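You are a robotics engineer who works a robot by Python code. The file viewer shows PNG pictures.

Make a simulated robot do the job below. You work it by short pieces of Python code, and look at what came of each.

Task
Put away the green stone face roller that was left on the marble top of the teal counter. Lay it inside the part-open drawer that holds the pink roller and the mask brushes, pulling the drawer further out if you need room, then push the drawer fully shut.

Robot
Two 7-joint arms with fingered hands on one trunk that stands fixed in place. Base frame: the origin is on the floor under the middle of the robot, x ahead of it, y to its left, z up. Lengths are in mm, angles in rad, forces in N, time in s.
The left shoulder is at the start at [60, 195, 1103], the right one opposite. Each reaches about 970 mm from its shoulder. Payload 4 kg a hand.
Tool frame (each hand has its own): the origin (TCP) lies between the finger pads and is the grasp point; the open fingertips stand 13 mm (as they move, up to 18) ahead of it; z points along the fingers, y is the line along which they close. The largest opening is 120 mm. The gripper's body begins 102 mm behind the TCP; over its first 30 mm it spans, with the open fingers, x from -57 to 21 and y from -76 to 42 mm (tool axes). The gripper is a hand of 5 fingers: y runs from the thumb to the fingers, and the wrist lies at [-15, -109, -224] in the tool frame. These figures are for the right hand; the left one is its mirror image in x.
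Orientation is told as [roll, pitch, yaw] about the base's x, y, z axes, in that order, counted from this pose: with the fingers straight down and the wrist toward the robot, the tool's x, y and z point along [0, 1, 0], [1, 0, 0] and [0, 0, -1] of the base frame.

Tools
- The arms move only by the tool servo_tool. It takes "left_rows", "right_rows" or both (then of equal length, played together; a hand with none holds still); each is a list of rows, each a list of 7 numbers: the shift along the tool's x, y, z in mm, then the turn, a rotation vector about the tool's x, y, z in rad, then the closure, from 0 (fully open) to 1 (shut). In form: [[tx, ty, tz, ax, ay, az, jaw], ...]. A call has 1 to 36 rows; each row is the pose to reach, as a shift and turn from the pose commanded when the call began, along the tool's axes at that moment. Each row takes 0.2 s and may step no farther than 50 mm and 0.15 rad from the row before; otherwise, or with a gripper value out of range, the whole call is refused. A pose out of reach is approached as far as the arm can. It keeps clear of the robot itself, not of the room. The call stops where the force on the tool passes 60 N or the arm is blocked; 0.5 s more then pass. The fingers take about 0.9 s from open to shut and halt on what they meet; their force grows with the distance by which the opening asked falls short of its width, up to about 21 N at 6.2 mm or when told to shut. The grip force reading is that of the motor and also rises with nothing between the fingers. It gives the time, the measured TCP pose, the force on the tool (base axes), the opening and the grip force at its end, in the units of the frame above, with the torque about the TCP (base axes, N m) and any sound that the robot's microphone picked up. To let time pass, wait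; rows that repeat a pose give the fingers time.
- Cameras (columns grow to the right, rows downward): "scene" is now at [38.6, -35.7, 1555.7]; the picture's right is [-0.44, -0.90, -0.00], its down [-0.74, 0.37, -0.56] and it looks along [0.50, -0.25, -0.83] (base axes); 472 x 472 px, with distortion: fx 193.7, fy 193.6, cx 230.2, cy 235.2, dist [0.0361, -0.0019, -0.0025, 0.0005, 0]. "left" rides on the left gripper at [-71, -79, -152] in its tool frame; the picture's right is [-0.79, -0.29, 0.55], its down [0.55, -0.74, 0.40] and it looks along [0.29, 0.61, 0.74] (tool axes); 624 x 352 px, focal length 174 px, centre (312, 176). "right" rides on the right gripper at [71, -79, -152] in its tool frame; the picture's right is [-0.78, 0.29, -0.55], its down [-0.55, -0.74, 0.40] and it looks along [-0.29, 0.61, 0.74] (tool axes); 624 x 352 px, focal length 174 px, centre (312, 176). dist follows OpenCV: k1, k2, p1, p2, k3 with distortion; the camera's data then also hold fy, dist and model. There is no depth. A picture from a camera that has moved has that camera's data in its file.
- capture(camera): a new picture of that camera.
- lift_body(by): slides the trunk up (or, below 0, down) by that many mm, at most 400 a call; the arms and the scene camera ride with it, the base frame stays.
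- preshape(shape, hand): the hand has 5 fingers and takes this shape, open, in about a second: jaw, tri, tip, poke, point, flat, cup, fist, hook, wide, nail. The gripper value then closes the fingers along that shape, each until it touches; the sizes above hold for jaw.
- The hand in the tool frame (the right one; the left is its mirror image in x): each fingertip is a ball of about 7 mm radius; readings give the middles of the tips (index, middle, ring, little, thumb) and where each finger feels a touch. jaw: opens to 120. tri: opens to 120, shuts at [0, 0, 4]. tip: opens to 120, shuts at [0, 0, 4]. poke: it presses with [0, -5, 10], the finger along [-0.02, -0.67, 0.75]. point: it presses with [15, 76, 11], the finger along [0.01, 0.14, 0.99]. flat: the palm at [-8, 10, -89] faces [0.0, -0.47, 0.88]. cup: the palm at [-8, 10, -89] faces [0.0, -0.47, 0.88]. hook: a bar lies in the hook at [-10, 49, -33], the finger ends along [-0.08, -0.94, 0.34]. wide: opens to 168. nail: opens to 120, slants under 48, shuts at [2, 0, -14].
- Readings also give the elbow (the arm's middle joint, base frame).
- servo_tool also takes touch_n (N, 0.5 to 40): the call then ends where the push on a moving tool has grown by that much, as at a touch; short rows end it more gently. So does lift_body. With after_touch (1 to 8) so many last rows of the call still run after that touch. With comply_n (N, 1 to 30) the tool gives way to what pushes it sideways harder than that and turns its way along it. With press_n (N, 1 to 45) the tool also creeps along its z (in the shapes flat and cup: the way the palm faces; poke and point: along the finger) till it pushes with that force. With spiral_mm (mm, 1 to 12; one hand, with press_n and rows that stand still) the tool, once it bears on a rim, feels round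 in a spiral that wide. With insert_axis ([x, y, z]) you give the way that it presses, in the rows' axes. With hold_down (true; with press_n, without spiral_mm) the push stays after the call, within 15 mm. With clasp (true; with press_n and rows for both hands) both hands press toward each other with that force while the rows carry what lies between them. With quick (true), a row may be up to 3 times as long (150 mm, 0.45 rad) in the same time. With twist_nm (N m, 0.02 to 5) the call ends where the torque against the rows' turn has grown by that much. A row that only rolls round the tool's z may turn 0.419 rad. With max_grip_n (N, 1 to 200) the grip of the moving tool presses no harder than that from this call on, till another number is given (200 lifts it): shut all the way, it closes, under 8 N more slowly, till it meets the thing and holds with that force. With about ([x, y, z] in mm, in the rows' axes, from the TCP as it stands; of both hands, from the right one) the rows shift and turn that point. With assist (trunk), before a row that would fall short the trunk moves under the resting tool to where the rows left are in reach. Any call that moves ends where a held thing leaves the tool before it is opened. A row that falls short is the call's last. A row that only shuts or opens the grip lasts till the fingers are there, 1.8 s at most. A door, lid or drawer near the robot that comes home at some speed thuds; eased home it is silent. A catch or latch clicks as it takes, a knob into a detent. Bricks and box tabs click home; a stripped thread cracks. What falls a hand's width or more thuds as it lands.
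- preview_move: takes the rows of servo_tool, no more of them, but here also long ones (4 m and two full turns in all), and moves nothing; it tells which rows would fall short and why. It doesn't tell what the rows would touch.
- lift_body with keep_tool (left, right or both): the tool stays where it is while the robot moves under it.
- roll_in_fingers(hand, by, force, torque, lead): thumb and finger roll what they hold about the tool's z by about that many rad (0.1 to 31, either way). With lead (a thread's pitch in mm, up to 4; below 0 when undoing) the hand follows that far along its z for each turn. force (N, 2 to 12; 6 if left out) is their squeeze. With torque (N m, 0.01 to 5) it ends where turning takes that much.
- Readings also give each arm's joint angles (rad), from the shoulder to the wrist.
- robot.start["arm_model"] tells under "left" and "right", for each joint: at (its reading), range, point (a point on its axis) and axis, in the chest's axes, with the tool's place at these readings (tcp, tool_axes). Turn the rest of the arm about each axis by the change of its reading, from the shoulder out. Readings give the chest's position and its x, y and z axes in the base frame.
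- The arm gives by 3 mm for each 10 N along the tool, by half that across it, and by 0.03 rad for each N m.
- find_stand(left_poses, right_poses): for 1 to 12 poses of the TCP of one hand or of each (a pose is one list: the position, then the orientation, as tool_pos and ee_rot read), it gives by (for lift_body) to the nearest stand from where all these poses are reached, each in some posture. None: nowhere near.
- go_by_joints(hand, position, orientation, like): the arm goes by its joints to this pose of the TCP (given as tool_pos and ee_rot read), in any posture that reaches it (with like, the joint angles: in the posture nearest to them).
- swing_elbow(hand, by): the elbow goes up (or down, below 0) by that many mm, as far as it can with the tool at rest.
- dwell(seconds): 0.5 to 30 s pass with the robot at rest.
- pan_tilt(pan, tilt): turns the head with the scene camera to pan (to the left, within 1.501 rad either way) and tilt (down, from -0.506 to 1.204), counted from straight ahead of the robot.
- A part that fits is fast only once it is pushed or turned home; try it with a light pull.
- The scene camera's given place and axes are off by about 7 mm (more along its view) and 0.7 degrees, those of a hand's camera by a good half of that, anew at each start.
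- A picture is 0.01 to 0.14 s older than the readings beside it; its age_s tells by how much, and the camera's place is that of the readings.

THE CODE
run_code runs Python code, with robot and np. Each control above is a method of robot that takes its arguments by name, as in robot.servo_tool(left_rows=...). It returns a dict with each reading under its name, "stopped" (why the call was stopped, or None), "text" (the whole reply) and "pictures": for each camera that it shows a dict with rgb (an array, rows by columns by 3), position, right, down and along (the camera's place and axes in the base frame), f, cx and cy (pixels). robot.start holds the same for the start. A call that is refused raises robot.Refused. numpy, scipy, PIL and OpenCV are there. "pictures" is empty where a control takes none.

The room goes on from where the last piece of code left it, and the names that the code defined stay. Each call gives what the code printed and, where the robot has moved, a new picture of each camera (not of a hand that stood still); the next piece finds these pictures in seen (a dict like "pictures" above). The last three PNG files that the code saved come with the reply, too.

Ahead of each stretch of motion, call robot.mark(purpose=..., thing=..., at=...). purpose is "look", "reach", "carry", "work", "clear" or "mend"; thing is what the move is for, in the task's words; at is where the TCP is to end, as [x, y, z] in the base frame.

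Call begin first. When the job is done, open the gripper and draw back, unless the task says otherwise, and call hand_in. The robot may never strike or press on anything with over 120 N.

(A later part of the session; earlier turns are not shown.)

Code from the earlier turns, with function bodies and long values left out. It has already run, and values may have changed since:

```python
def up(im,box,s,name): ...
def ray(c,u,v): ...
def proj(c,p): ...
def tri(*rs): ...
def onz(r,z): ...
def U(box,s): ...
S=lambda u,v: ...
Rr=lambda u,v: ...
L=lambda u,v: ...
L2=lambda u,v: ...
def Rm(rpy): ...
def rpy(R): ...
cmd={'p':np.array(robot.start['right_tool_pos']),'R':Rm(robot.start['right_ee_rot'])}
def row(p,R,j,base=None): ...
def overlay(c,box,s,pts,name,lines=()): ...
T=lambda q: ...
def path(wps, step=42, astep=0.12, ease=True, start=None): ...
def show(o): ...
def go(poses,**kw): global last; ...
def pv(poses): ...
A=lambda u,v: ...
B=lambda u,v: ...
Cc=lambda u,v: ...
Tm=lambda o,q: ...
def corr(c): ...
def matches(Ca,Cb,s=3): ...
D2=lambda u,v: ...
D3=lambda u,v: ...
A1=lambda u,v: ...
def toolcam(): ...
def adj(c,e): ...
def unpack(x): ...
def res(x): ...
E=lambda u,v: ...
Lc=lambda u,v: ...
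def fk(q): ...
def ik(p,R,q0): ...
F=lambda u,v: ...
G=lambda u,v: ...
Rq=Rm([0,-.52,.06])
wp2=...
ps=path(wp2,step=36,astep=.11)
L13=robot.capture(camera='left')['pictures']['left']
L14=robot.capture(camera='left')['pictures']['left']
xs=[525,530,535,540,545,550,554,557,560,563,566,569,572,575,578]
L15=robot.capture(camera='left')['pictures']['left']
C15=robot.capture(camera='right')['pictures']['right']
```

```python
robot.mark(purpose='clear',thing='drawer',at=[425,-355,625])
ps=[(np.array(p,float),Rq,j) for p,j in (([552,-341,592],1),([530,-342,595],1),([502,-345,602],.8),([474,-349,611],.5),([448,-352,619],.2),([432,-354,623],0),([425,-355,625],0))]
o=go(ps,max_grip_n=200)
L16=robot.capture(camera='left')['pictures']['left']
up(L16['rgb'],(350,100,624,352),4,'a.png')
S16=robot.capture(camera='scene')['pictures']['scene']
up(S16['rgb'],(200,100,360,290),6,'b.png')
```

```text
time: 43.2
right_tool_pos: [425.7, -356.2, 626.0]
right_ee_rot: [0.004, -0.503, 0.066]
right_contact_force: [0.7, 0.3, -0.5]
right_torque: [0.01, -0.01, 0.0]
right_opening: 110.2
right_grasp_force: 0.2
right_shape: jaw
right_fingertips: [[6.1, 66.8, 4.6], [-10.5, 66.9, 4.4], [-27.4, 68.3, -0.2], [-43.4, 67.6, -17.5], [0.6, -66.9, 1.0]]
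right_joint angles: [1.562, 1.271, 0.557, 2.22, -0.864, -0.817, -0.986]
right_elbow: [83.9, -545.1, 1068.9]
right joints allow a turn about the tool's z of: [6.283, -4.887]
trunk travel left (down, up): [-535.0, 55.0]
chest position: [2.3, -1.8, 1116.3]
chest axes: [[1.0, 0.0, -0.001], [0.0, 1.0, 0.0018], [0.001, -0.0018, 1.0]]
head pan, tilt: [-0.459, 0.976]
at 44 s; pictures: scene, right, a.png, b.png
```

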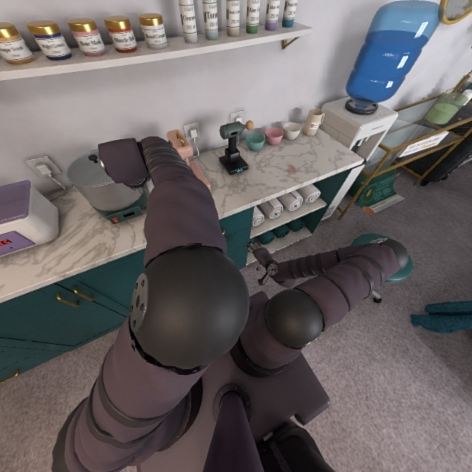

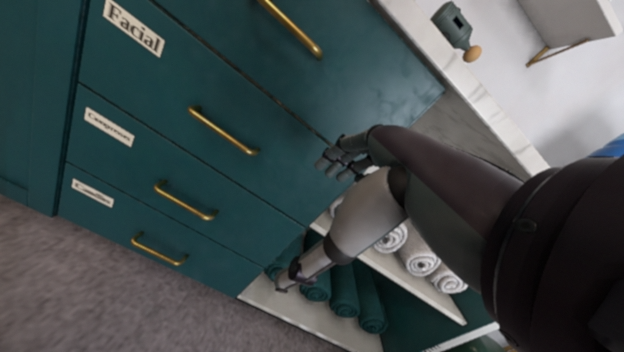

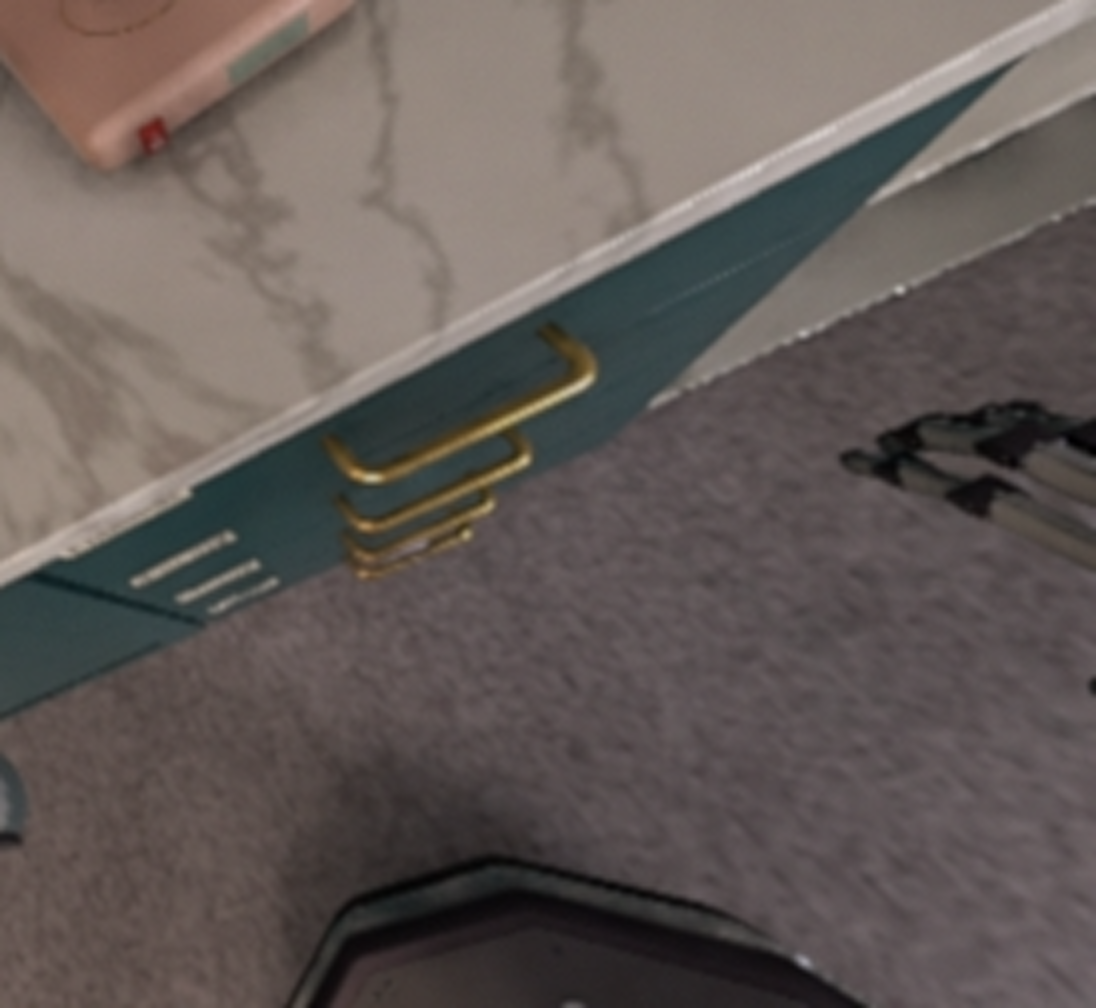

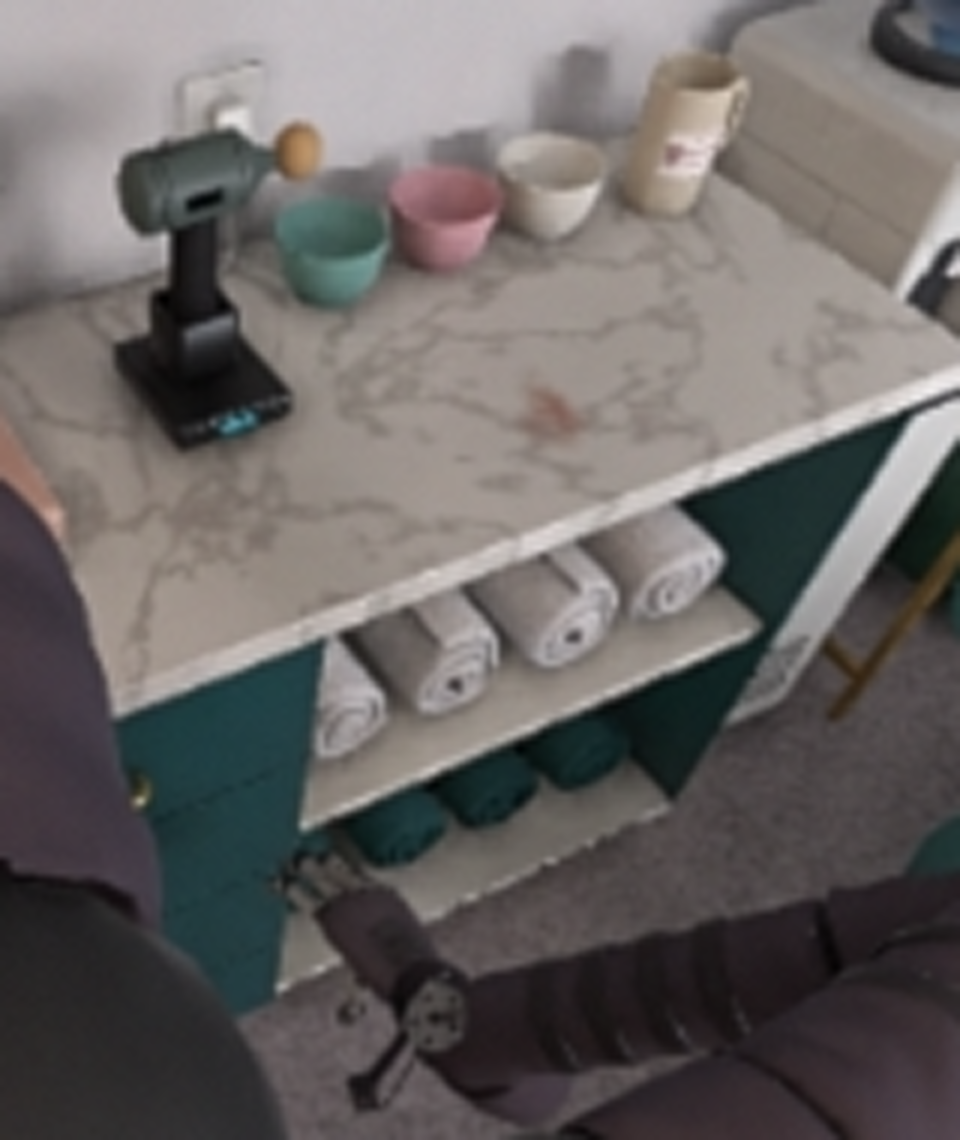

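Request:
hand_in()

```text
Handed in.
```

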